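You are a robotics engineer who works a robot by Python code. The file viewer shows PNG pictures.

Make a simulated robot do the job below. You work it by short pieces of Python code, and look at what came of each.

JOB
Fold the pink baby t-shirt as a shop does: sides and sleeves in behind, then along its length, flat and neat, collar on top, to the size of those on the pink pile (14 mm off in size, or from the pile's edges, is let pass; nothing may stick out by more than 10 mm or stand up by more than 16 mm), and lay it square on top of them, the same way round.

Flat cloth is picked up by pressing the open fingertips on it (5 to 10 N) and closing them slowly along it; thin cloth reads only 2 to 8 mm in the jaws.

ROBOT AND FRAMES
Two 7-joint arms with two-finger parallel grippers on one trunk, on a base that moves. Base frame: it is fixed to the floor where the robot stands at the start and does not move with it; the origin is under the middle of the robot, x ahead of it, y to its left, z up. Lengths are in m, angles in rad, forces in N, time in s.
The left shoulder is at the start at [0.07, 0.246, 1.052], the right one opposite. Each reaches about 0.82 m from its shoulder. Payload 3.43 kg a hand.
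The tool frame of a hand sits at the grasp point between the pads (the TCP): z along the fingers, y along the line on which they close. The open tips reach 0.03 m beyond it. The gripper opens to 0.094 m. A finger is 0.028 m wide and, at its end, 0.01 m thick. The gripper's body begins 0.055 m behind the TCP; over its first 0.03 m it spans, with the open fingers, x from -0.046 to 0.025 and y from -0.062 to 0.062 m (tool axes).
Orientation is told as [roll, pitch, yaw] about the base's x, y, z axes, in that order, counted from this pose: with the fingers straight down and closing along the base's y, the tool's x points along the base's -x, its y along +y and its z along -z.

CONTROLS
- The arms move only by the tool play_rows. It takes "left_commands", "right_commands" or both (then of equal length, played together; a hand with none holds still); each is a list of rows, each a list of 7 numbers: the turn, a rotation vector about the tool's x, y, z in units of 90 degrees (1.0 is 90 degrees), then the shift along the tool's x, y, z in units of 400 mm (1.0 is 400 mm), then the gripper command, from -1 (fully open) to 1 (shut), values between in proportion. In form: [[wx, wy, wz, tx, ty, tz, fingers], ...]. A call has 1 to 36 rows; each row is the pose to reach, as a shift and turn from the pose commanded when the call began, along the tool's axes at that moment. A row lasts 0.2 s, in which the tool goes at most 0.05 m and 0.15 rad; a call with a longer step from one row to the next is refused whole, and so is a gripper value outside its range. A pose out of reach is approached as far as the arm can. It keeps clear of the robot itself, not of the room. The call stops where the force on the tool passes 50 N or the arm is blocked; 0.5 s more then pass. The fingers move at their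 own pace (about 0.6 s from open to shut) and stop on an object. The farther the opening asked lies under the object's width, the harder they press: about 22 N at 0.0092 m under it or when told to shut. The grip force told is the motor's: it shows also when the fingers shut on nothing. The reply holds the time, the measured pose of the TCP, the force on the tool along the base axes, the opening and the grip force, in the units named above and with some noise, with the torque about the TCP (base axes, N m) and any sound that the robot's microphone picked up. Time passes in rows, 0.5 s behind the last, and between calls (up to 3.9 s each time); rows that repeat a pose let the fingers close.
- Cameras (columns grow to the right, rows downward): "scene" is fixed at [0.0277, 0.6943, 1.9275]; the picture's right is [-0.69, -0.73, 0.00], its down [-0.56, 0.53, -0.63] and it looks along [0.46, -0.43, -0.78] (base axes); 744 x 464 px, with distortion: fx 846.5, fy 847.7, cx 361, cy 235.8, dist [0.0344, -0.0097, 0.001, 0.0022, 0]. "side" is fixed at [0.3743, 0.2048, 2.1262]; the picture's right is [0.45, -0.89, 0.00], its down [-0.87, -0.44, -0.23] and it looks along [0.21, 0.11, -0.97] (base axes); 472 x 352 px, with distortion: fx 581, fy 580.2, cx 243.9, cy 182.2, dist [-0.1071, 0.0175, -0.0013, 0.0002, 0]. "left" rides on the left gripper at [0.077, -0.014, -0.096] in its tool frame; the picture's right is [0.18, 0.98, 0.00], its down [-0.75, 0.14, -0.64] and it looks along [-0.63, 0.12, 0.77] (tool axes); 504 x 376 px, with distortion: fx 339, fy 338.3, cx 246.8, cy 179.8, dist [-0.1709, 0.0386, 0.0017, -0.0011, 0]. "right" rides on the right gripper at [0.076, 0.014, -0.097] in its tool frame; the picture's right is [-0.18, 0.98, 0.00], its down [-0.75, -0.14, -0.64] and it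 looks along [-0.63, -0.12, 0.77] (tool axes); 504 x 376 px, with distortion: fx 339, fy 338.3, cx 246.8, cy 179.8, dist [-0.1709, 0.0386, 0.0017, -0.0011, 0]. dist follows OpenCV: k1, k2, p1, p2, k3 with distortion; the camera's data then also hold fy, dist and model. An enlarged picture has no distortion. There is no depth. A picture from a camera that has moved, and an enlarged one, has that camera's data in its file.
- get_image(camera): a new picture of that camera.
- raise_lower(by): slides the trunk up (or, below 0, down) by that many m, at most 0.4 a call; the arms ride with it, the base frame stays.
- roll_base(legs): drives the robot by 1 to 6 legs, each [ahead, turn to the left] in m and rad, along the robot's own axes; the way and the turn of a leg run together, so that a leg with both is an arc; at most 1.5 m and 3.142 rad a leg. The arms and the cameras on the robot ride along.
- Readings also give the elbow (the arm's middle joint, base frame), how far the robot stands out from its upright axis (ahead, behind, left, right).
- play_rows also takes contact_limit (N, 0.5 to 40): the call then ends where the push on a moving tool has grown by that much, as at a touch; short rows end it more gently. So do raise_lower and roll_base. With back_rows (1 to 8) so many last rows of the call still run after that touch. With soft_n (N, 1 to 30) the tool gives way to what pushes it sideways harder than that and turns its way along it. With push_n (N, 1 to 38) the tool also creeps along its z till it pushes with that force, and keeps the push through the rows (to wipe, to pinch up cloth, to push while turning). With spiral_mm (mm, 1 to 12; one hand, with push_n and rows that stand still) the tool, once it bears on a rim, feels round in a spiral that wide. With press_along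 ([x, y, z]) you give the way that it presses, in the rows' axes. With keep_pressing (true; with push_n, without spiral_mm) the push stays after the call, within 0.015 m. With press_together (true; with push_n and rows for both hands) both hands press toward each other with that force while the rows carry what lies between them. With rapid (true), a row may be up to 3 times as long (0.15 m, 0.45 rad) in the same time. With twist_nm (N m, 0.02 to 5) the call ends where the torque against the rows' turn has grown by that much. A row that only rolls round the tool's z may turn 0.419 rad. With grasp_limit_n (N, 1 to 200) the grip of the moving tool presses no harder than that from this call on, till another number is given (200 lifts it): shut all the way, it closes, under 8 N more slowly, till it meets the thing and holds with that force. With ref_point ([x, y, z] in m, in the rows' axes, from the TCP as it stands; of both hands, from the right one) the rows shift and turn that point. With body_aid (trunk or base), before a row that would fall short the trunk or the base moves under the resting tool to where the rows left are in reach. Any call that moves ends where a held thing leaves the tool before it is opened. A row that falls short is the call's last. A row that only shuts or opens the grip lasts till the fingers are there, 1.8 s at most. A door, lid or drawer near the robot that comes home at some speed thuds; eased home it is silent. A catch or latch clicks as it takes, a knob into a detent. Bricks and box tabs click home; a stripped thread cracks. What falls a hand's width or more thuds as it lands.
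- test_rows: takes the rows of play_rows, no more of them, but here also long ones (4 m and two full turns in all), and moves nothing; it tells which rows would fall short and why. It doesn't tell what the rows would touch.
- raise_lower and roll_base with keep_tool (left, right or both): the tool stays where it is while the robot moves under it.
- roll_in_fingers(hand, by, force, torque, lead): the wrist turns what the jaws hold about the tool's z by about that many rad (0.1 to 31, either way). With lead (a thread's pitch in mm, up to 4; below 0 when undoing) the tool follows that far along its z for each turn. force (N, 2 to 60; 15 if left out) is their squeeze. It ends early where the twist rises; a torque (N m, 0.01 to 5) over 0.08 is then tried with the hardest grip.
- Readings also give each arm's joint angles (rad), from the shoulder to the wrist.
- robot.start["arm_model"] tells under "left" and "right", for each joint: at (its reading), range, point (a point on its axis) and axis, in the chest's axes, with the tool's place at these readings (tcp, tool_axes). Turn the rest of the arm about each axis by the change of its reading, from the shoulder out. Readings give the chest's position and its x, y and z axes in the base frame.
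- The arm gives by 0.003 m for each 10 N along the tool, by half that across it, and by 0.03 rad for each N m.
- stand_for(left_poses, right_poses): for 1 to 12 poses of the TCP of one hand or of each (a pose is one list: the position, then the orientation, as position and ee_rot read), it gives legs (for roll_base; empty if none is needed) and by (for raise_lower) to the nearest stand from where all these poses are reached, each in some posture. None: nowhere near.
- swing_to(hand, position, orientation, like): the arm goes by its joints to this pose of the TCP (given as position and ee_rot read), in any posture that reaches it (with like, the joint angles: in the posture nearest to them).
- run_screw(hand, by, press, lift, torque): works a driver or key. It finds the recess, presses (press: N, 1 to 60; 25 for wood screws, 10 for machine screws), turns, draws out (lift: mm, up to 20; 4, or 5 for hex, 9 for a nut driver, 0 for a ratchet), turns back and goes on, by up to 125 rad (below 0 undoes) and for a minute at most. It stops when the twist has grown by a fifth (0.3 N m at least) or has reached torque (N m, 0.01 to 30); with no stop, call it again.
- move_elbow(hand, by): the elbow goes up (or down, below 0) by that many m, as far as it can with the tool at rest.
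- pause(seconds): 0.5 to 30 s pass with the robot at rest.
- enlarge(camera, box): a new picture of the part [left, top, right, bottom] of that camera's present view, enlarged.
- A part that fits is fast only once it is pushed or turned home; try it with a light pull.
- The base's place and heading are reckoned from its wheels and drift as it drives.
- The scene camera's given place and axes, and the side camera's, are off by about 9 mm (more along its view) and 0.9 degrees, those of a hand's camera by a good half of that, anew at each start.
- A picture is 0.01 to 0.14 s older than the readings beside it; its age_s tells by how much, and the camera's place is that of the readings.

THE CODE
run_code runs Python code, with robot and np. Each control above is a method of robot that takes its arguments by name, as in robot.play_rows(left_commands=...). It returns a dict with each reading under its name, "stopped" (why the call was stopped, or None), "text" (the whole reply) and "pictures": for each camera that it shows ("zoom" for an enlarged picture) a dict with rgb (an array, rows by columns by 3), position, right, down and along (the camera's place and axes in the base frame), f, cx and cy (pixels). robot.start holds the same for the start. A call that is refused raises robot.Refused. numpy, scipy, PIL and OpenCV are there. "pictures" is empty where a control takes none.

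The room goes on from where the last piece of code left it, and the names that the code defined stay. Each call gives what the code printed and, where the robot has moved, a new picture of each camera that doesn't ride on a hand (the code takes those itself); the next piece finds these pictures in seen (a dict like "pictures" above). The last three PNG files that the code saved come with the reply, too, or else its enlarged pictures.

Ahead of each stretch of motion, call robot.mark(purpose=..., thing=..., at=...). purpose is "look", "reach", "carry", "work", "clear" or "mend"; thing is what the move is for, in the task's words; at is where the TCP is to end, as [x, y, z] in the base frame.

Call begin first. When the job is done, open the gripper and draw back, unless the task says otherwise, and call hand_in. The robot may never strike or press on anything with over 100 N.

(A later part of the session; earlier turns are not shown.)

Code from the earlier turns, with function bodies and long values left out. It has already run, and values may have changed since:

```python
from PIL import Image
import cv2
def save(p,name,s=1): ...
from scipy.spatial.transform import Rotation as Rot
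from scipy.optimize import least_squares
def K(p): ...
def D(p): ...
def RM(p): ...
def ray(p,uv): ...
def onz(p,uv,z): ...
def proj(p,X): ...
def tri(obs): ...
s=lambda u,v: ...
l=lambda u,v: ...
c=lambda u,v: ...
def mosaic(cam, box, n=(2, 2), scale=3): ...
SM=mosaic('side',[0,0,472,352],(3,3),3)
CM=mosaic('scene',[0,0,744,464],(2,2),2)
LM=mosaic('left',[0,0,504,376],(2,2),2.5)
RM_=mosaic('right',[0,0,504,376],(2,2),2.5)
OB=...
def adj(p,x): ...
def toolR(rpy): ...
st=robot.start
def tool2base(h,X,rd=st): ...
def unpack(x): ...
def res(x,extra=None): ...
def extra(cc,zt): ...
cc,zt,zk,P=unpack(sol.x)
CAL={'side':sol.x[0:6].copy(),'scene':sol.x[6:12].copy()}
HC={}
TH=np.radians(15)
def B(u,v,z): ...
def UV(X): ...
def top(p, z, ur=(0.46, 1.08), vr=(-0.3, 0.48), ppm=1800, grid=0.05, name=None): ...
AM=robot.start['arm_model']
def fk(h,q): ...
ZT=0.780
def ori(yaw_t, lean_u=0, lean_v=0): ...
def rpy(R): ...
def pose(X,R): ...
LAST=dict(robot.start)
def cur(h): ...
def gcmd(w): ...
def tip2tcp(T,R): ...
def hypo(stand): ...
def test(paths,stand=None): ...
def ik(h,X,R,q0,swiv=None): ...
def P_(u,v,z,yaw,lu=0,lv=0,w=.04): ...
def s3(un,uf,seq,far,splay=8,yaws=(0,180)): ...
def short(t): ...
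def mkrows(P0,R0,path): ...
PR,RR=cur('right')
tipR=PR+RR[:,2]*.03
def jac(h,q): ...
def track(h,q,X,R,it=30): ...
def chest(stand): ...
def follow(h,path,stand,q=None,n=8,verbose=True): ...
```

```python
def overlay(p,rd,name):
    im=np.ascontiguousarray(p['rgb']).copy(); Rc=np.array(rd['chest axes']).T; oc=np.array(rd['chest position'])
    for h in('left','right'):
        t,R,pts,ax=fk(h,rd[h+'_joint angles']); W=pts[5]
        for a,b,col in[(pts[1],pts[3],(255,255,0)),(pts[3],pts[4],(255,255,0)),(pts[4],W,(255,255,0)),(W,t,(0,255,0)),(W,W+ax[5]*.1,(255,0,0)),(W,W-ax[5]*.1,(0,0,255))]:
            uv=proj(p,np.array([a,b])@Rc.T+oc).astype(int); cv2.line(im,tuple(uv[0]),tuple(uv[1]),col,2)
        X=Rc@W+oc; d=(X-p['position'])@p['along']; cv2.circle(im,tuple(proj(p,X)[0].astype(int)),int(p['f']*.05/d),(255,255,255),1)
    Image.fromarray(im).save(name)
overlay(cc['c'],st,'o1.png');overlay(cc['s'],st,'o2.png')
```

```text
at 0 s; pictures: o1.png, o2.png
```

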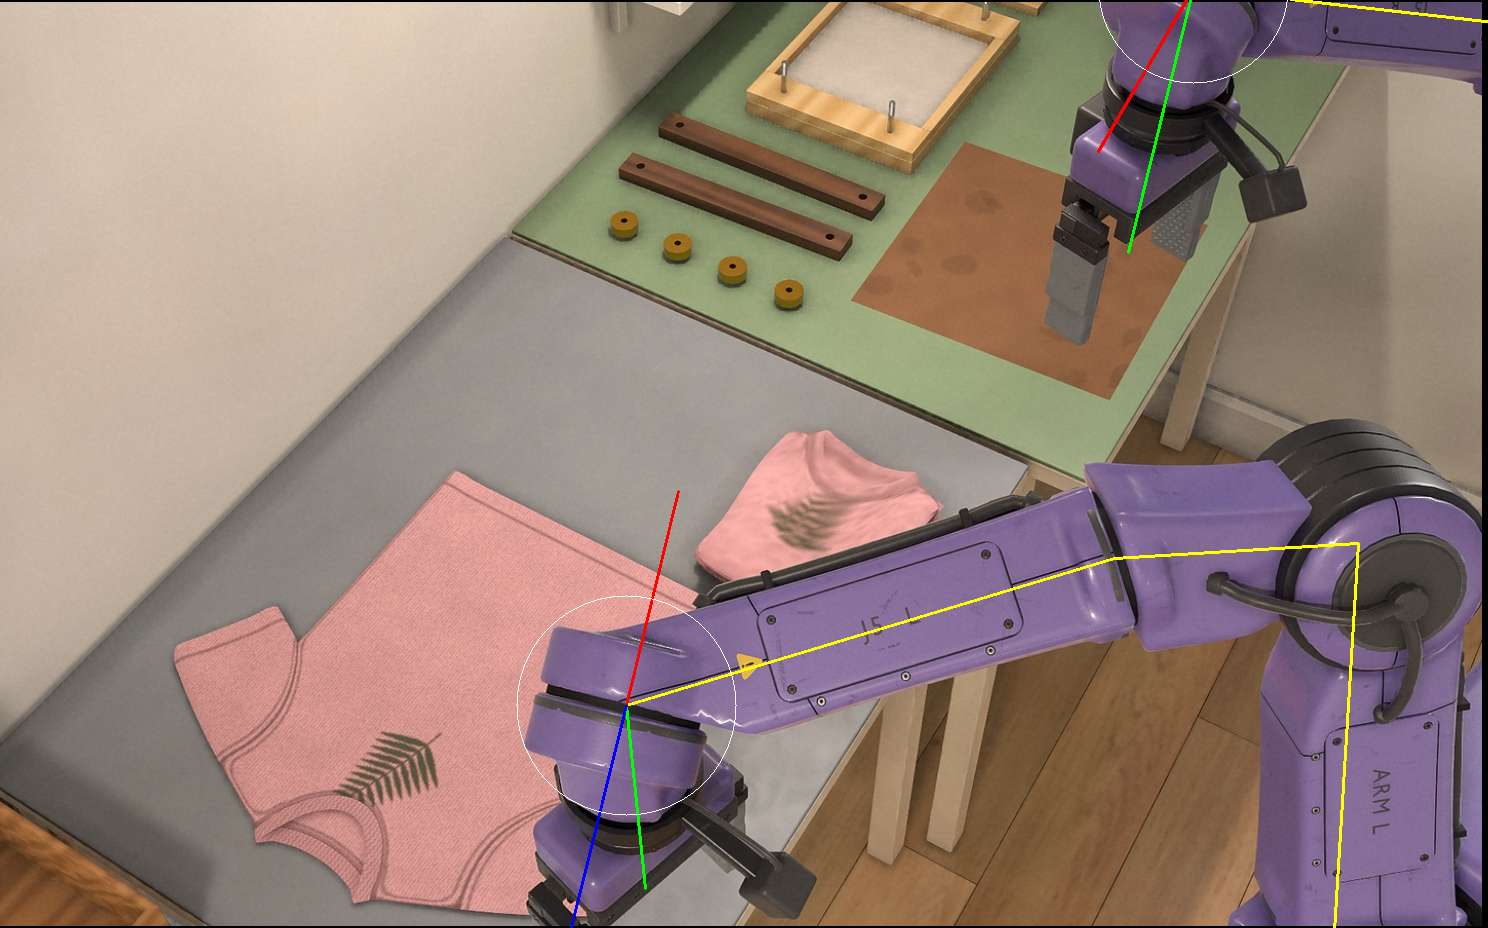

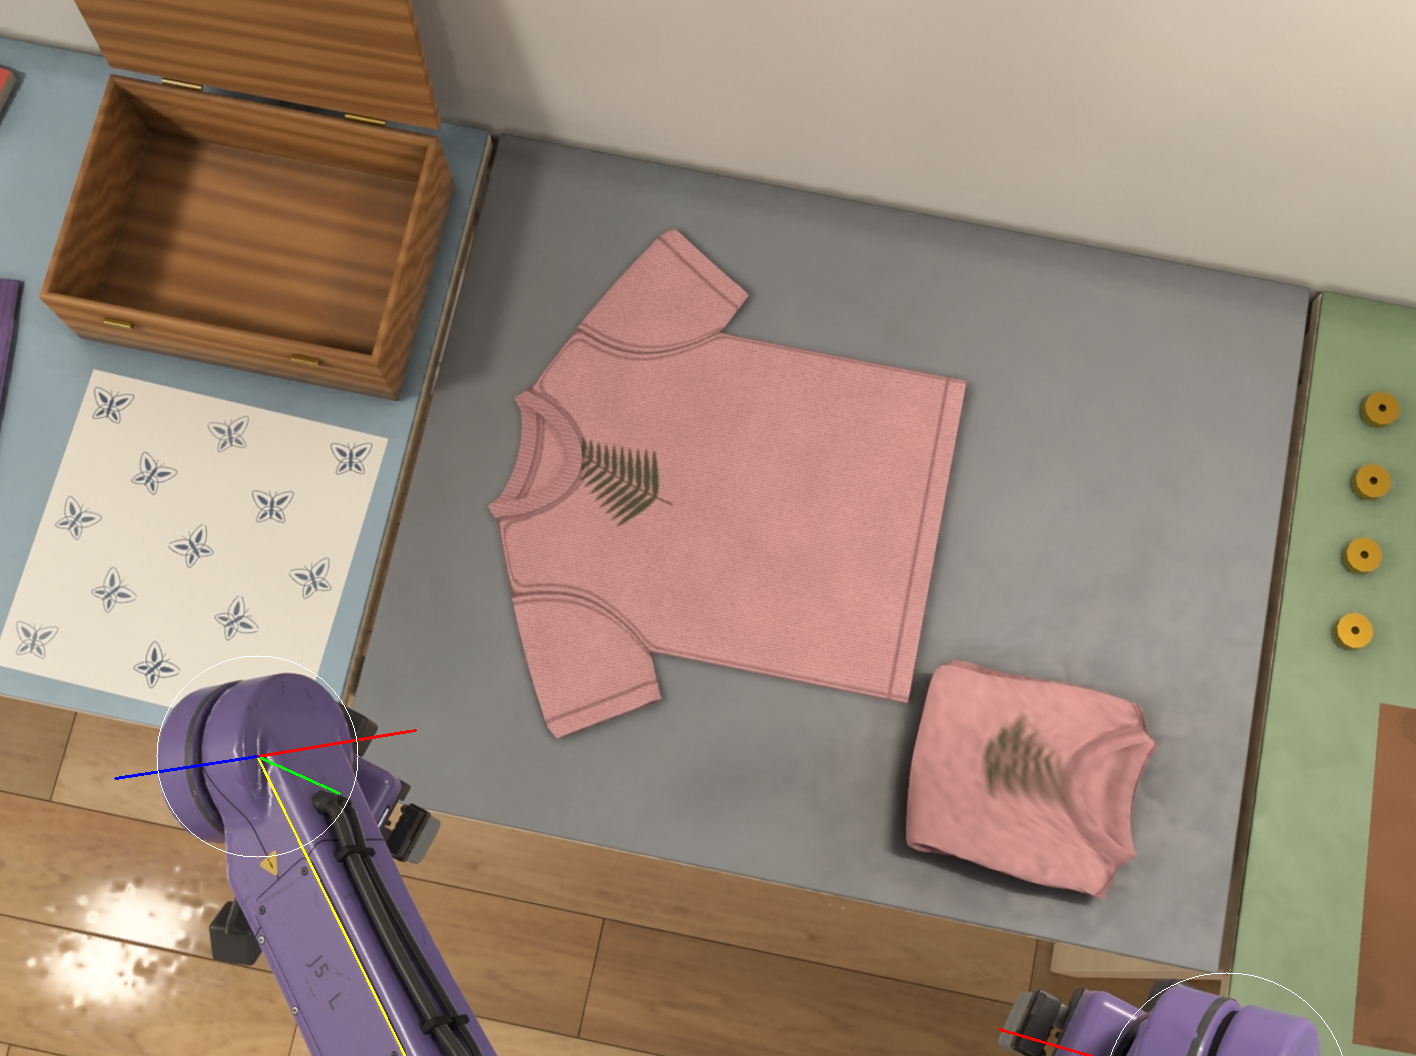

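```python
Z0={h:fk(h,np.zeros(7)) for h in AM}
def rotm(a,d):
    Kx=np.array([[0,-a[2],a[1]],[a[2],0,-a[0]],[-a[1],a[0],0]]);return np.eye(3)+np.sin(d)*Kx+(1-np.cos(d))*Kx@Kx
def ang1(a,p,q):
    p=p-a*(a@p);q=q-a*(a@q);return np.arctan2(a@np.cross(p,q),p@q)
def three(a1,a2,a3,R):
    # R = rot(a1,t1) rot(a2,t2) rot(a3,t3)
    p=a3;q=R@a3;c=a1@a2;al=(c*(a2@p)-a1@q)/(c*c-1);be=(c*(a1@q)-a2@p)/(c*c-1);n=np.cross(a1,a2)
    g2=(1-al*al-be*be-2*al*be*c)/(n@n)
    if g2<0: return []
    out=[]
    for g in(np.sqrt(g2),-np.sqrt(g2)):
        z=al*a1+be*a2+g*n;t2=ang1(a2,p,z);t1=ang1(a1,z,q)
        M=(rotm(a1,t1)@rotm(a2,t2)).T@R;e=np.cross(a3,a2);out.append((t1,t2,ang1(a3,e,M@e)))
    return out
def aik(h,X,R,psi):
    # psi: 0 = elbow down, 90deg = elbow outward, 180 = up
    t0,R0,P0,A=Z0[h];S=P0[1];E0=P0[3];W0=P0[5];W=X-R[:,2]*.19;d=np.linalg.norm(W-S)
    l1=np.linalg.norm(E0-S);l2=np.linalg.norm(W0-E0)
    if d>l1+l2-1e-4 or d<.2: return []
    q4=np.pi-np.arccos((l1*l1+l2*l2-d*d)/(2*l1*l2))+(np.pi-np.arccos((S-E0)@(W0-E0)/l1/l2))
    Wq=E0+rotm(A[3],q4)@(W0-E0); n0=(Wq-S)/np.linalg.norm(Wq-S); e0=E0-S-n0*(n0@(E0-S));e0/=np.linalg.norm(e0)
    n=(W-S)/d;dn=np.array([0,0,-1.]);dn=dn-n*(n@dn);dn/=np.linalg.norm(dn);e=rotm(n,psi*(1 if h=='left' else -1))@dn
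    Rs=np.c_[n,e,np.cross(n,e)]@np.c_[n0,e0,np.cross(n0,e0)].T; out=[]
    for s3_ in three(A[0],A[1],A[2],Rs):
        for w3 in three(A[4],A[5],A[6],(Rs@rotm(A[3],q4)).T@R@R0.T): out.append(np.r_[s3_,q4,w3])
    return out
def margin(h,q): lo,hi=np.array(AM[h]['range']).T; return np.minimum(q-lo,hi-q).min()
f=chest((.2,.17,0,1.15))
for h,v in(('left',.318),('right',.02)):
  for yaw in(-90,90):
    for psi in(60,90,120):
        X,R=f(*P_(.75,v,.05,yaw)[:2])
        for q in aik(h,X,R,np.radians(psi)):
            if margin(h,q)>0: print(h,yaw,psi,q.round(2),np.linalg.norm(fk(h,q)[0]-X).round(4),fk(h,q)[2][3].round(2))
```

```text
left -90 60 [ 0.97  0.51  2.12  1.49 -1.37 -2.14 -0.04] 0.0002 [ 0.3   0.37 -0.14]
left -90 60 [0.97 0.51 2.12 1.49 0.29 2.14 1.62] 0.0002 [ 0.3   0.37 -0.14]
left -90 90 [ 1.4   0.61  1.52  1.49 -1.18 -1.7  -0.16] 0.0001 [ 0.32  0.39 -0.04]
left -90 90 [1.4  0.61 1.52 1.49 0.93 1.7  1.95] 0.0002 [ 0.32  0.39 -0.04]
left -90 120 [ 1.81  0.48  0.94  1.49 -0.92 -1.28 -0.35] 0.0001 [0.33 0.36 0.05]
left -90 120 [1.81 0.48 0.94 1.49 1.5  1.28 2.08] 0.0002 [0.33 0.36 0.05]
left 90 60 [ 0.97  0.51  2.12  1.49  0.29  2.14 -1.52] 0.0002 [ 0.3   0.37 -0.14]
left 90 90 [ 1.4   0.61  1.52  1.49 -1.18 -1.7   2.98] 0.0002 [ 0.32  0.39 -0.04]
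left 90 90 [ 1.4   0.61  1.52  1.49  0.93  1.7  -1.19] 0.0002 [ 0.32  0.39 -0.04]
left 90 120 [ 1.81  0.48  0.94  1.49 -0.92 -1.28  2.79] 0.0002 [0.33 0.36 0.05]
left 90 120 [ 1.81  0.48  0.94  1.49  1.5   1.28 -1.06] 0.0002 [0.33 0.36 0.05]
right -90 60 [ 0.97  0.52  2.12  1.49  0.29  2.14 -1.53] 0.0002 [ 0.3  -0.37 -0.14]
right -90 90 [ 1.4   0.61  1.52  1.49 -1.18 -1.7   2.98] 0.0001 [ 0.32 -0.39 -0.04]
right -90 90 [ 1.4   0.61  1.52  1.49  0.93  1.7  -1.2 ] 0.0002 [ 0.32 -0.39 -0.04]
right -90 120 [ 1.82  0.48  0.94  1.49 -0.92 -1.28  2.79] 0.0001 [ 0.33 -0.36  0.05]
right -90 120 [ 1.82  0.48  0.94  1.49  1.5   1.28 -1.06] 0.0001 [ 0.33 -0.36  0.05]
right 90 60 [ 0.97  0.52  2.12  1.49 -1.37 -2.14 -0.04] 0.0002 [ 0.3  -0.37 -0.14]
right 90 60 [0.97 0.52 2.12 1.49 0.29 2.14 1.62] 0.0002 [ 0.3  -0.37 -0.14]
right 90 90 [ 1.4   0.61  1.52  1.49 -1.18 -1.7  -0.16] 0.0001 [ 0.32 -0.39 -0.04]
right 90 90 [1.4  0.61 1.52 1.49 0.93 1.7  1.95] 0.0002 [ 0.32 -0.39 -0.04]
right 90 120 [ 1.82  0.48  0.94  1.49 -0.92 -1.28 -0.35] 0.0001 [ 0.33 -0.36  0.05]
right 90 120 [1.82 0.48 0.94 1.49 1.5  1.28 2.08] 0.0001 [ 0.33 -0.36  0.05]
at 0 s; pictures: none, as the robot has not moved
```

```python
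def spheres(h,q):
    t,R,p,ax=fk(h,q);S=[]
    for s_ in np.linspace(0,1,6): S.append((*(p[1]+(p[3]-p[1])*s_),.055))
    S.append((*p[3],.065))
    for s_ in np.linspace(0,1,8): S.append((*(p[4]+(p[5]-p[4])*s_),.043))
    S.append((*p[5],.053)); S.append((*(t-R[:,2]*.14),.042))
    for y in(-.03,.03):
        for z in(-.075,-.105): S.append((*(t+R@np.array([-.01,y,z])),.038))
    S.append((*(t+R@np.array([.08,0,-.1])),.025))
    return np.array(S)
def clear(SA,SB): return (np.linalg.norm(SA[:,None,:3]-SB[None,:,:3],axis=2)-SA[:,None,3]-SB[None,:,3]).min()
def opts(h,X,R,psis=(50,70,90,110,130,150)):
    o=[]
    for ps in psis:
        for q in aik(h,X,R,np.radians(ps)):
            if q[5]<0 and margin(h,q)>.05 and abs(q[1])<1.6:
                S=spheres(h,q); tor=(np.linalg.norm(S[6:,:2],axis=1)-S[6:,3]-.15).min()
                if tor>0: o.append((ps,q,S))
    return o
def score(pl,pr,stand,psis=(50,70,90,110,130,150)):
    f=chest(stand);a=opts('left',*f(*pl[:2]),psis);b=opts('right',*f(*pr[:2]),psis)
    if not a or not b: return 'L' *(not a)+'R'*(not b)
    c_=[(clear(x[2],y[2]),x[0],y[0]) for x in a for y in b]; m=max(c_); 
    nat=[k[0] for k in c_ if k[1]==90 and k[2]==90]
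    return '%d/%s'%(m[0]*1000,'%d'%(nat[0]*1000) if nat else '-')
seq3=[(.05,.005,8),(.2,.13,-15),(.35,.02,-20),(.35,.02,-40)]
seq4=[(.21,.005,40),(.21,.005,10),(.05,.24,0),(-.17,.24,0),(-.02,.05,-45)]
seq4b=[(.35,.005,-10),(-.0,.24,0),(-.17,.05,20),(-.17,.05,45)]
for v0 in(.17,.25,.32):
  for hd in(0,-15,-30,-45):
    o=[]
    for seq,(un,uf) in((seq3,(.575,.685)),(seq4,(.56,.67)),(seq4b,(.55,.66))):
        o.append([score(P_(uf,v,z,-180,-5,lv),P_(un,v,z,0,12,lv),(.2,v0,hd,1.15)) for v,z,lv in seq])
    print(v0,hd,*o)
```

```text
0.17 0 ['45/45', '45/45', 'R', 'R'] ['45/45', '45/45', '45/45', 'LR', '45/-'] ['R', 'R', 'L', 'L']
0.17 -15 ['45/45', '45/45', 'R', 'R'] ['45/45', '45/45', '45/45', 'L', '45/-'] ['R', '45/45', 'L', 'L']
0.17 -30 ['45/45', 'R', 'LR', 'R'] ['45/45', '45/45', '45/45', '45/45', '45/45'] ['R', '45/45', 'L', 'L']
0.17 -45 ['45/45', 'R', 'R', 'R'] ['45/45', 'R', '45/45', '45/45', '45/-'] ['R', '45/45', '45/45', 'L']
0.25 0 ['L', '45/45', '45/45', 'R'] ['L', '45/45', 'LR', 'L', '45/-'] ['45/45', 'LR', 'L', 'L']
0.25 -15 ['45/45', '45/45', 'R', 'R'] ['45/45', '45/45', '45/45', 'L', '45/45'] ['45/-', '45/45', 'L', 'L']
0.25 -30 ['45/45', '45/45', 'R', 'R'] ['45/45', '45/45', '45/45', 'L', '45/45'] ['R', '45/45', 'L', 'L']
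0.25 -45 ['45/45', 'LR', 'R', 'R'] ['45/45', '45/45', '45/45', '45/45', '45/45'] ['R', '45/45', 'L', 'L']
0.32 0 ['L', '45/45', '45/45', '45/45'] ['L', '45/45', 'LR', 'L', 'L'] ['45/45', 'LR', 'L', 'L']
0.32 -15 ['L', '45/45', '45/45', 'R'] ['L', '45/45', '45/45', 'L', '45/45'] ['45/45', 'L', 'L', 'L']
0.32 -30 ['45/45', '45/45', 'R', 'R'] ['45/45', '45/45', '45/45', 'L', '45/45'] ['45/-', '45/45', 'L', 'L']
0.32 -45 ['45/45', '45/45', 'R', 'R'] ['45/45', '45/45', '45/45', 'L', '45/45'] ['R', '45/45', 'L', 'L']
at 0 s; pictures: none, as the robot has not moved
```

```python
def wd(h,P,stand):
    X,R=chest(stand)(*P[:2]); W=X-R[:,2]*.19; S=np.array([.0698,.246 if h=='left' else -.246,0]); return np.linalg.norm(W-S)
def marg(poses,stand):
    d=np.array([wd(h,P,stand) for h,P in poses]); return min(.624-d.max(),d.min()-.255)
uf=.545
st1=[('left',P_(.857,.318,0,-90)),('right',P_(.857,.02,0,90)),('left',P_(.86,.34,.31,-90,35)),('right',P_(.86,.04,.31,90,35)),
     ('left',P_(uf+.02,.34,.01,-90,45)),('right',P_(uf+.02,.04,.01,90,45)),('left',P_(uf+.25,.25,0,-90,0)),('right',P_(uf+.19,.04,0,90,0))]
def two(v,z,lv,un,uf_): return [('left',P_(uf_,v,z,-180,0,lv)),('right',P_(un,v,z,0,12,lv))]
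st3=two(.05,0,0,uf+.02,uf+.13)+two(.34,.02,-35,uf+.02,uf+.13)
st4a=two(.2,0,30,uf+.02,uf+.13); st4b=two(-.17,.23,-10,.55,.66)+two(-.02,.05,-45,.55,.66)
st4c=two(.34,0,-10,uf+.02,uf+.13); st4d=two(0,.23,10,.55,.66)+two(-.16,.05,35,.55,.66)
for u0 in(.18,.21,.24):
  for v0 in(.1,.15,.2,.25,.3):
    o=[]
    for ps in(st1,st3,st4a+st4b,st4b,st4c,st4d):
        b=max((marg(ps,(u0,v0,hd,z)),hd,z) for hd in range(-60,21,5) for z in(.95,1.0,1.05,1.1,1.15,1.2)); o.append('%4d@%d,%.2f'%(b[0]*1000,b[1],b[2]))
    print(u0,v0,*o,sep='  ')
```

```text
0.18  0.1   -16@5,1.10    10@20,1.10   112@-30,1.15   112@-30,1.15   103@20,1.00    95@-55,1.05
0.18  0.15   -12@0,1.15    21@10,1.10    98@-35,1.20    98@-35,1.20   130@15,1.00    62@-60,1.00
0.18  0.2   -14@0,1.15    36@0,1.05    94@-45,1.15    99@-45,1.20   148@10,1.00    28@-60,1.00
0.18  0.25   -13@-5,1.10    47@-10,1.00    89@-55,1.15    95@-55,1.15   163@0,1.00   -18@-60,1.00
0.18  0.3   -16@-5,1.10    60@-25,1.00    58@-60,1.15    62@-60,1.20   182@-5,0.95   -65@-60,1.00
0.21  0.1     0@5,1.15     6@20,1.15   102@-30,1.20   102@-30,1.20   113@20,1.00   109@-55,1.00
0.21  0.15     2@0,1.20    20@10,1.15   113@-35,1.20   113@-35,1.20   142@15,1.00    85@-60,1.00
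0.21  0.2     1@0,1.15    34@0,1.15   109@-45,1.20   109@-45,1.20   170@10,1.00    39@-60,1.00
0.21  0.25     2@-5,1.15    59@-15,1.05    96@-55,1.20   103@-55,1.20   177@5,1.10    -7@-60,1.00
0.21  0.3     0@-5,1.15    66@-25,1.10    84@-60,1.15    89@-60,1.20   175@-5,1.15   -55@-60,1.00
0.24  0.1    20@5,1.20     0@20,1.15    78@-35,1.20    78@-35,1.20   122@20,1.00   115@-55,0.95
0.24  0.15    23@0,1.20    24@15,1.20    96@-35,1.20    96@-35,1.20   169@20,1.00    96@-60,1.00
0.24  0.2    27@0,1.20    35@-15,1.00   104@-40,1.20   104@-40,1.20   173@15,1.10    48@-60,1.00
0.24  0.25    20@-5,1.20    54@-20,1.10   102@-50,1.20   102@-50,1.20   178@5,1.15     0@-60,1.00
0.24  0.3    19@-5,1.20    64@-20,1.15    99@-60,1.20    99@-60,1.20   173@0,1.20   -47@-60,1.00
at 0 s; pictures: none, as the robot has not moved
```

```python
print('legs',UV(onz(cc['c'],[(868,852),(892,865),(927,843),(948,853)],0)).round(3))
def upd(r):
    global LAST
    LAST={k:v for k,v in r.items() if k!='pictures'}; return r
def brief(r=None):
    r=r or LAST
    print('t',r['clock'],'stopped',r['stopped'],'base',r.get('robot x, y, heading'),'chest',r['chest position'])
    for h in('left','right'):
        R=toolR(r[h+'_ee_rot']);T=UV(np.array(r[h+'_position'])+R[:,2]*.03)-[0,0,ZT]
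        print(h,'tip',T.round(4),'w',r[h+'_grip_width'],'gf',r[h+'_grip_force'],'F',r[h+'_contact_force'],'q',np.round(r[h+'_joint angles'],2))
STAND=(.22,.20,0,1.152)
robot.mark(purpose='reach',thing='pink baby t-shirt',at=[float(a) for a in B(.857,.312,ZT+.03)])
upd(robot.raise_lower(by=.10))
for h,v,yaw in(('right',.02,90),('left',.312,-90)):
    Pp=P_(.74,v,.17,yaw); Xc,Rc=chest(STAND)(*Pp[:2])
    q=[q for q in aik(h,Xc,Rc,np.radians(95)) if q[5]<0 and margin(h,q)>0][0]
    X,R=hypo(STAND)(*Pp[:2]); print(h,X,q.round(2))
    r=upd(robot.swing_to(hand=h,position=[float(a) for a in X],orientation=[float(a) for a in rpy(R)],like=[float(a) for a in q])); 
print(r['text'])
```

```text
legs [[ 0.581 -0.226  0.   ]
 [ 0.547 -0.226  0.   ]
 [ 0.524 -0.274  0.   ]
 [ 0.496 -0.276  0.   ]]
right [ 0.5203312 -0.1799     0.979992 ] [ 1.7   0.78  1.46  1.71 -0.89 -1.86 -0.05]
left [0.5200828 0.112     0.980148 ] [ 1.68  0.6   1.48  1.64 -0.89 -1.87  0.06]
clock: 11.0
left_position: [0.5205, 0.112, 0.9799]
left_ee_rot: [0.0, 0.0, -1.571]
left_contact_force: [-0.9, 0.0, -0.2]
left_ft_torque: [-0.02, -0.13, -0.01]
left_grip_width: 0.0939
left_grip_force: 0.0
left_joint angles: [1.759, 0.588, 1.388, 1.641, -0.864, -1.789, 0.017]
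left_elbow: [0.323, 0.383, 1.195]
right_position: [0.5205, -0.18, 0.9798]
right_ee_rot: [0.0, -0.002, 1.571]
right_contact_force: [-0.1, 0.4, 0.3]
right_ft_torque: [-0.05, -0.01, -0.01]
right_grip_width: 0.0939
right_grip_force: 0.1
right_joint angles: [1.712, 0.78, 1.445, 1.71, -0.887, -1.854, -0.061]
right_elbow: [0.295, -0.429, 1.18]
trunk travel left (down, up): [-0.732, 0.108]
robot x, y, heading: [0.0046, 0.0032, 0.002]
stands out: [0.58, 0.27, 0.45, 0.5]
chest position: [0.0002, -0.0001, 1.1521]
chest axes: [[1.0, 0.0001, -0.0002], [-0.0001, 1.0, 0.0001], [0.0002, -0.0001, 1.0]]
at 11 s; pictures: scene, side
```

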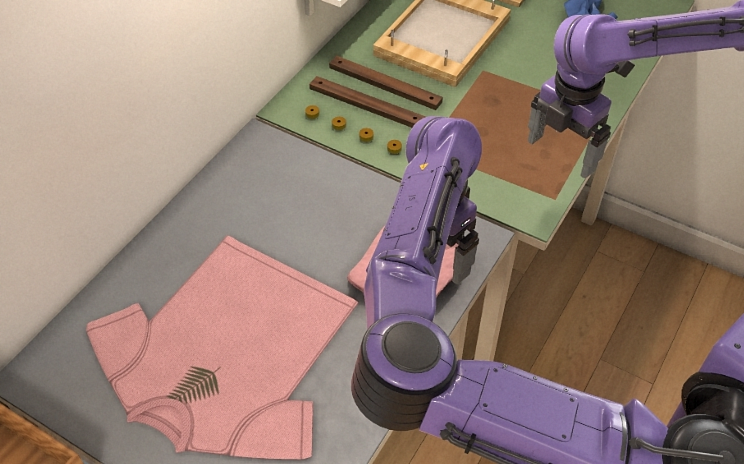

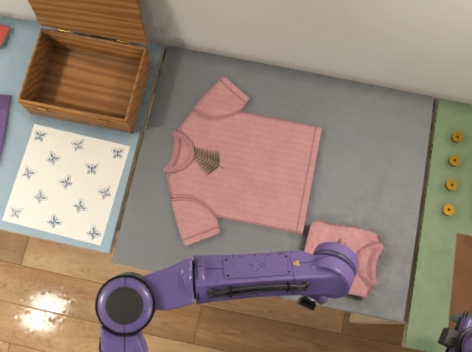

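```python
def fix(p,cam,rd=None):
    if cam in CAL: return adj(p,CAL[cam])
    rd=rd or LAST; R=toolR(rd[cam+'_ee_rot']); x=HC[cam]; return adj(p,np.r_[R@x[:3],R@x[3:]])
L1=mosaic('left',[0,0,504,376],(2,2),2.5); save(L1,'lm.png'); rd1=dict(LAST)
R1=mosaic('right',[0,0,504,376],(2,2),2.5); save(R1,'rm.png')
```

```text
at 11 s; pictures: lm.png, rm.png
```

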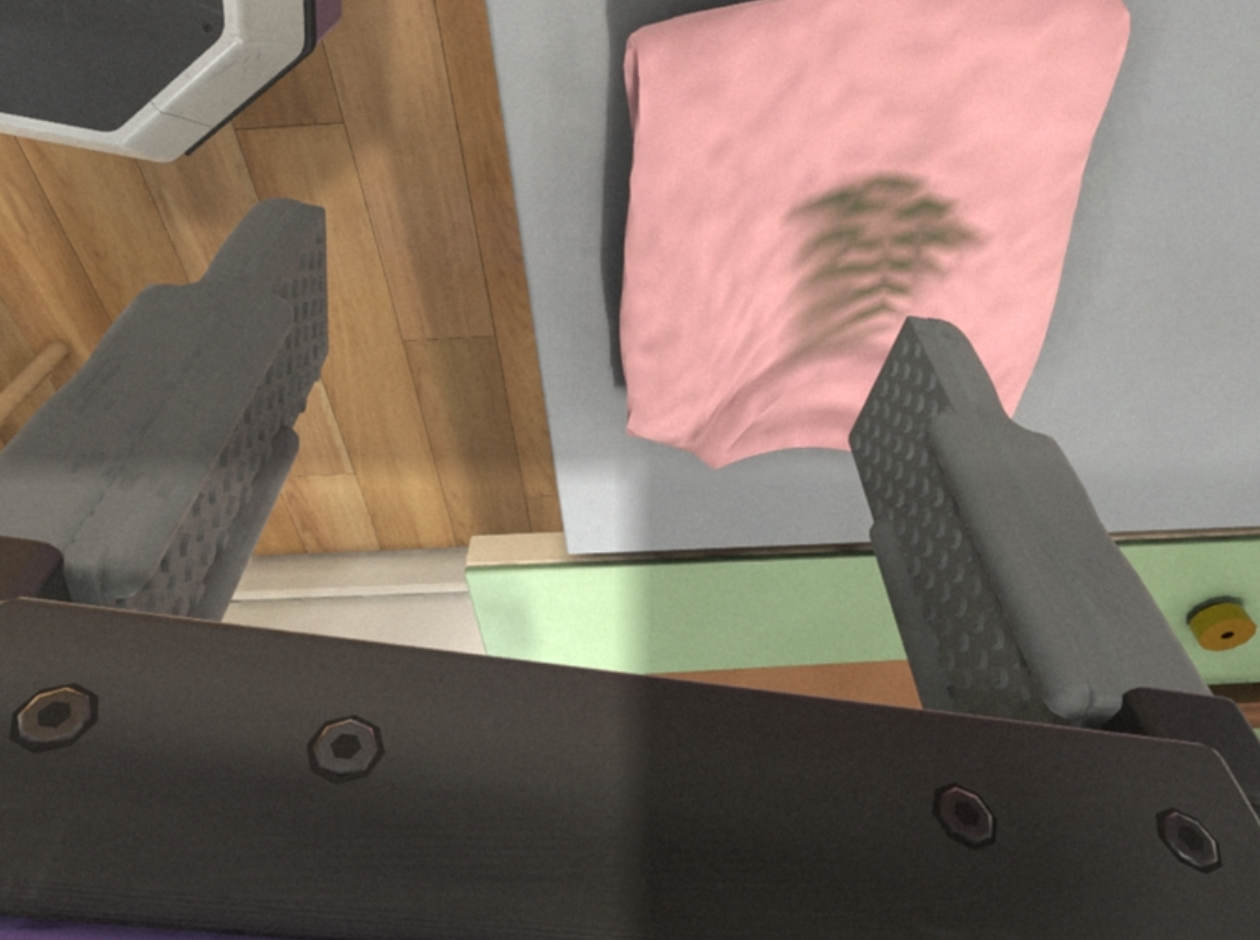

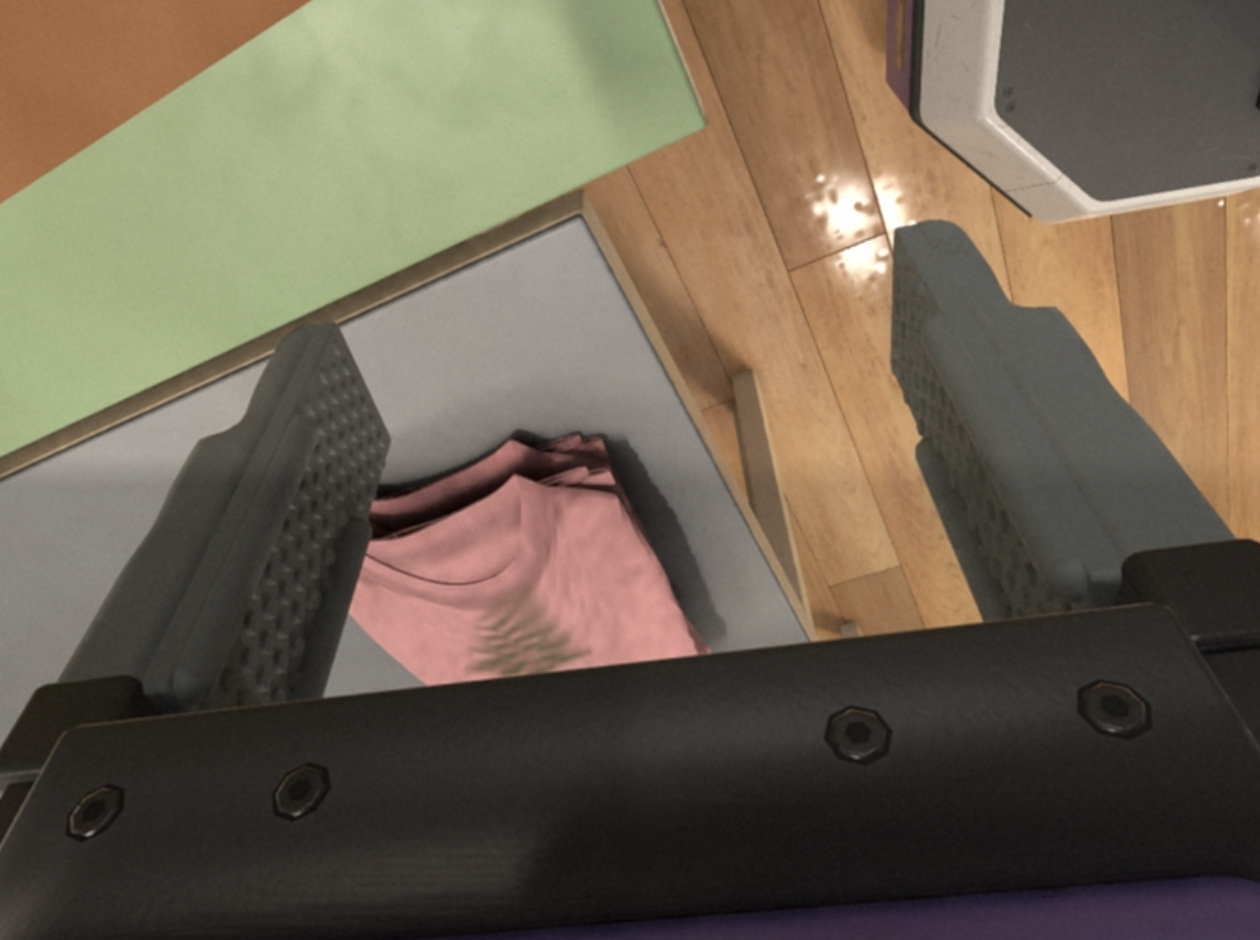

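```python
VIEWS={'s':(SM,'side',None),'c':(CM,'scene',None),'l':(LM,'left',st),'r':(RM_,'right',st),'l1':(L1,'left',rd1),'r1':(R1,'right',rd1)}
OB['tnr'][1].update(l1=(568,553),r1=(581,214))
OB['k4'][1].update(l1=(1227,635))
OB['pcn'][1].update(l1=(716,468),r1=(517,474)); OB['pcn'][1].pop('r')
OB['gcor']=(0,{'r':(384,120),'l1':(468,571),'r1':(704,126)})
OB['psh']=(None,{'l1':(628,429),'r1':(620,489)})
OB['pfern']=(None,{'s':(1022,712),'l1':(991,238),'r':(806,308)})
names=list(OB); IDX={'side':0,'scene':6,'left':12,'right':18}
def unpack(x):
    cc={}
    for k,(p,cam,rd) in VIEWS.items():
        e=x[IDX[cam]:IDX[cam]+6]
        if rd is not None: R=toolR(rd[cam+'_ee_rot']); e=np.r_[R@e[:3],R@e[3:]]
        cc[k]=adj(p,e)
    return cc,x[24],x[25],x[26:].reshape(-1,3)
x0=np.r_[CAL['side'],CAL['scene'],HC['left'],HC['right'],.78,.794]
c0=unpack(np.r_[x0,0,0,0])[0]
x0=np.r_[x0,np.concatenate([tri([(c0[k],uv) for k,uv in OB[n][1].items()])[0] for n in names])]
sol=least_squares(res,x0,loss='soft_l1',kwargs={'extra':extra}); cc,zt,zk,P=unpack(sol.x);PT=dict(zip(names,P))
print(zt,zk,sol.cost); print(np.c_[np.degrees(sol.x[:24].reshape(4,6)[:,:3]),1000*sol.x[:24].reshape(4,6)[:,3:]].round(2))
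for n in names[:11]+['tnr','tfr','k4','pcn','pcf','psh','pfern','gcor']: print(n,UV(PT[n]).round(4),{k:(proj(cc[k],PT[n])[0]-uv).round(0).tolist() for k,uv in OB[n][1].items()})
CAL={'side':sol.x[0:6].copy(),'scene':sol.x[6:12].copy()};HC={'left':sol.x[12:18].copy(),'right':sol.x[18:24].copy()}
for z in(.15,.2,.25,.3): print(z,onz(cc['l1'],[(178,158),(305,45)],z)[:,:2].round(3).tolist(),onz(cc['r1'],[(1040,220),(917,120)],z)[:,:2].round(3).tolist())
```

```text
0.7770300492785482 0.7907357980427671 106.15097577413687
[[-0.08 -0.46 -0.39  1.01  0.31  6.56]
 [ 0.78 -0.36 -0.15 14.26  0.03  1.15]
 [ 0.25 -0.19 -0.53 -0.49  0.4   3.89]
 [ 0.03 -0.27  0.24  3.84  1.68 -1.  ]]
nst [0.5652 0.2641 0.7799] {'s': [-1.0, -1.0], 'l': [-1.0, -0.0]}
nsb [0.6119 0.1905 0.7805] {'s': [0.0, 1.0], 'l': [1.0, -1.0], 'r': [-0.0, 1.0]}
fst [1.002  0.2637 0.7797] {'s': [-2.0, 0.0], 'c': [0.0, -4.0]}
fsb [0.9569 0.1894 0.7803] {'s': [0.0, -1.0], 'c': [0.0, 2.0], 'r': [-0.0, 0.0]}
fh [ 9.178e-01 -6.000e-04  7.803e-01] {'s': [2.0, 1.0], 'c': [-2.0, 1.0]}
nh [6.467e-01 6.000e-04 7.798e-01] {'s': [-0.0, 2.0], 'l': [0.0, 1.0]}
cn [0.7362 0.3588 0.7802] {'s': [-1.0, -2.0], 'l': [-0.0, -1.0], 'c': [0.0, -0.0]}
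cf [0.8304 0.3585 0.7801] {'s': [-0.0, -0.0], 'l': [-0.0, -0.0], 'c': [0.0, 0.0]}
stem [0.7672 0.2141 0.7811] {'s': [1.0, 1.0], 'l': [1.0, 0.0], 'c': [-0.0, -0.0]}
nap [0.6474 0.2067 0.7797] {'s': [-0.0, 1.0], 'l': [-0.0, 1.0]}
fap [0.9182 0.205  0.7799] {'s': [-0.0, 1.0], 'c': [-1.0, -1.0]}
tnr [ 0.4914 -0.2648  0.7769] {'s': [-1.0, 2.0], 'c': [2.0, 1.0], 'r': [-2.0, 0.0], 'l1': [2.0, -0.0], 'r1': [-0.0, 1.0]}
tfr [ 1.0562 -0.2668  0.777 ] {'s': [-0.0, 1.0], 'c': [-1.0, -0.0]}
k4 [ 0.7739 -0.3322  0.7907] {'s': [-0.0, -2.0], 'c': [-1.0, 0.0], 'r': [1.0, 0.0], 'l1': [-117.0, 1.0]}
pcn [ 0.5622 -0.1847  0.8075] {'s': [1.0, -1.0], 'c': [-0.0, 1.0], 'l1': [-0.0, 0.0], 'r1': [0.0, 0.0]}
pcf [ 0.6497 -0.1864  0.8106] {'s': [-1.0, -3.0], 'c': [1.0, -1.0], 'r': [-1.0, -1.0]}
psh [ 0.5265 -0.1598  0.8095] {'l1': [-1.0, -0.0], 'r1': [-2.0, 0.0]}
pfern [ 0.6519 -0.0843  0.8124] {'s': [1.0, 1.0], 'l1': [0.0, -0.0], 'r': [0.0, -0.0]}
gcor [ 0.4373 -0.2753  0.777 ] {'r': [1.0, 1.0], 'l1': [0.0, 0.0], 'r1': [1.0, -0.0]}
0.15 [[0.095, -0.257], [0.238, -0.11]] [[0.101, 0.257], [0.246, 0.112]]
0.2 [[0.118, -0.233], [0.252, -0.094]] [[0.123, 0.229], [0.26, 0.092]]
0.25 [[0.14, -0.209], [0.267, -0.077]] [[0.144, 0.201], [0.274, 0.072]]
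0.3 [[0.162, -0.185], [0.282, -0.061]] [[0.166, 0.173], [0.288, 0.052]]
at 11 s; pictures: none, as the robot has not moved
```

```python
OB['k4'][1].pop('l1'); OB['k3'][1].update(l1=(1227,635))
sol=least_squares(res,sol.x,loss='soft_l1',kwargs={'extra':extra}); cc,zt,zk,P=unpack(sol.x);PT=dict(zip(names,P))
print(zt,zk,sol.cost)
for n in names[:11]+['tnr','k3','pcn','pcf','psh','pfern']: print(n,UV(PT[n]).round(4),{k:(proj(cc[k],PT[n])[0]-uv).round(0).tolist() for k,uv in OB[n][1].items()})
CAL={'side':sol.x[0:6].copy(),'scene':sol.x[6:12].copy()};HC={'left':sol.x[12:18].copy(),'right':sol.x[18:24].copy()}
def drive(legs,s=(0,0,0)):
    x,y,t=s
    for d,a in legs:
        if abs(a)<1e-9: x+=d*np.cos(t);y+=d*np.sin(t)
        else: r_=d/a;x+=r_*(np.sin(t+a)-np.sin(t));y-=r_*(np.cos(t+a)-np.cos(t));t+=a
    return np.array([x,y,t])
goal=np.r_[B(.235,.20,0)[:2],TH]
mk=lambda x:[[.07,x[0]],[x[1],0],[.07,TH-x[0]]]
s_=least_squares(lambda x:(drive(mk(x))-goal)[:2],[1.1,.2]); legs=[[float(a),float(b)] for a,b in mk(s_.x)]; print(legs,drive(legs),goal)
r=upd(robot.roll_base(legs=legs)); print(r['text'])
```

```text
0.7769552070478569 0.7918995495906714 26.958692294672307
nst [0.5648 0.2641 0.7799] {'s': [-1.0, -1.0], 'l': [-1.0, -0.0]}
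nsb [0.6117 0.1906 0.7804] {'s': [0.0, 0.0], 'l': [1.0, -1.0], 'r': [-0.0, 1.0]}
fst [1.0016 0.264  0.7796] {'s': [-2.0, 0.0], 'c': [0.0, -4.0]}
fsb [0.9566 0.1895 0.7802] {'s': [1.0, -1.0], 'c': [0.0, 2.0], 'r': [-0.0, 0.0]}
fh [ 9.175e-01 -5.000e-04  7.802e-01] {'s': [2.0, 1.0], 'c': [-2.0, 1.0]}
nh [6.467e-01 6.000e-04 7.798e-01] {'s': [0.0, 1.0], 'l': [0.0, 1.0]}
cn [0.7358 0.3591 0.7801] {'s': [-1.0, -2.0], 'l': [-0.0, -1.0], 'c': [1.0, -0.0]}
cf [0.83   0.3588 0.78  ] {'s': [-0.0, -0.0], 'l': [-0.0, -0.0], 'c': [0.0, 0.0]}
stem [0.7669 0.2143 0.781 ] {'s': [1.0, 1.0], 'l': [1.0, 0.0], 'c': [-0.0, 0.0]}
nap [0.6471 0.2068 0.7797] {'s': [-0.0, 1.0], 'l': [-0.0, 1.0]}
fap [0.9179 0.2051 0.7798] {'s': [-0.0, 1.0], 'c': [-1.0, -1.0]}
tnr [ 0.4915 -0.2649  0.7767] {'s': [-1.0, 1.0], 'c': [2.0, 1.0], 'r': [-2.0, 0.0], 'l1': [1.0, 0.0], 'r1': [-0.0, 1.0]}
k3 [ 0.8341 -0.3321  0.7919] {'s': [0.0, -0.0], 'c': [0.0, -0.0], 'r': [0.0, 0.0], 'l1': [-0.0, -0.0]}
pcn [ 0.5623 -0.1847  0.8073] {'s': [1.0, -1.0], 'c': [-1.0, 1.0], 'l1': [-0.0, 0.0], 'r1': [0.0, 0.0]}
pcf [ 0.6495 -0.1864  0.8109] {'s': [-1.0, -3.0], 'c': [1.0, -1.0], 'r': [-1.0, -1.0]}
psh [ 0.5266 -0.1596  0.8094] {'l1': [-1.0, -0.0], 'r1': [-2.0, 0.0]}
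pfern [ 0.6522 -0.0843  0.8117] {'s': [1.0, 0.0], 'l1': [-0.0, -0.0], 'r': [1.0, -0.0]}
[[0.07, 1.1856307944929734], [0.18605966207560581, 0.0], [0.07, -0.923831406693824]] [0.17522876 0.25400764 0.26179939] [0.17522876 0.25400764 0.26179939]
clock: 18.0
left_position: [0.6675, 0.4742, 0.9805]
left_ee_rot: [0.002, 0.0, -1.344]
left_contact_force: [-0.5, -0.3, 0.1]
left_ft_torque: [0.04, -0.07, 0.01]
left_grip_width: 0.0939
left_grip_force: 0.2
left_joint angles: [1.765, 0.59, 1.382, 1.642, -0.862, -1.785, 0.016]
left_elbow: [0.415, 0.694, 1.196]
right_position: [0.7334, 0.1891, 0.9802]
right_ee_rot: [0.0, -0.002, 1.8]
right_contact_force: [-0.1, -0.2, -0.9]
right_ft_torque: [0.03, -0.02, 0.0]
right_grip_width: 0.0939
right_grip_force: 0.0
right_joint angles: [1.716, 0.78, 1.44, 1.712, -0.885, -1.852, -0.063]
right_elbow: [0.57, -0.104, 1.181]
trunk travel left (down, up): [-0.732, 0.108]
robot x, y, heading: [0.1853, 0.2472, 0.229]
stands out: [0.58, 0.27, 0.46, 0.5]
chest position: [0.1861, 0.2476, 1.1521]
chest axes: [[0.9742, 0.2255, 0.0001], [-0.2255, 0.9742, -0.0002], [-0.0002, 0.0001, 1.0]]
at 18 s; pictures: scene, side
```

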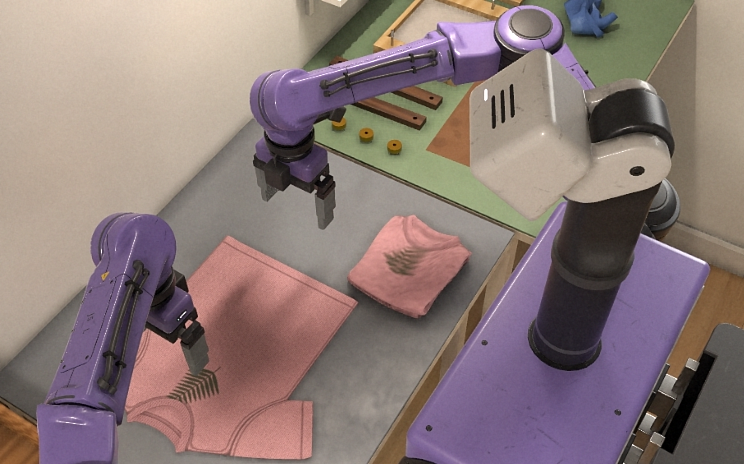

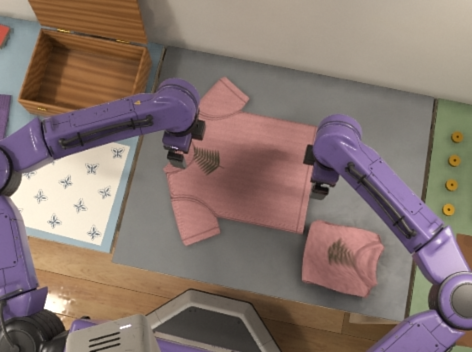

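```python
ZT=0.777
L2=mosaic('left',[0,0,504,376],(2,2),2.5); save(L2,'lm.png'); rd2=dict(LAST)
R2=mosaic('right',[0,0,504,376],(2,2),2.5); save(R2,'rm.png')
for h,p in(('left',L2),('right',R2)):
    print(h,{n:proj(fix(p,h),PT[n])[0].round(0).tolist() for n in names[:11]+['pap','bf3','bf5','pcf','pfern']})
```

```text
left {'nst': [-26.0, 9.0], 'nsb': [168.0, 244.0], 'fst': [1235.0, 221.0], 'fsb': [1026.0, 370.0], 'fh': [800.0, 639.0], 'nh': [302.0, 583.0], 'cn': [545.0, -264.0], 'cf': [883.0, -191.0], 'stem': [585.0, 249.0], 'nap': [261.0, 217.0], 'fap': [954.0, 325.0], 'pap': [794.0, -816.0], 'bf3': [-366.0, -2348.0], 'bf5': [-58.0, -3650.0], 'pcf': [314.0, 814.0], 'pfern': [307.0, 727.0]}
right {'nst': [1110.0, 532.0], 'nsb': [1025.0, 438.0], 'fst': [304.0, 650.0], 'fsb': [319.0, 552.0], 'fh': [186.0, 185.0], 'nh': [959.0, 6.0], 'cn': [785.0, 685.0], 'cf': [631.0, 705.0], 'stem': [695.0, 529.0], 'nap': [943.0, 476.0], 'fap': [402.0, 560.0], 'pap': [738.0, 767.0], 'bf3': [992.0, 798.0], 'bf5': [918.0, 837.0], 'pcf': [1044.0, -1268.0], 'pfern': [989.0, -356.0]}
at 18 s; pictures: lm.png, rm.png
```

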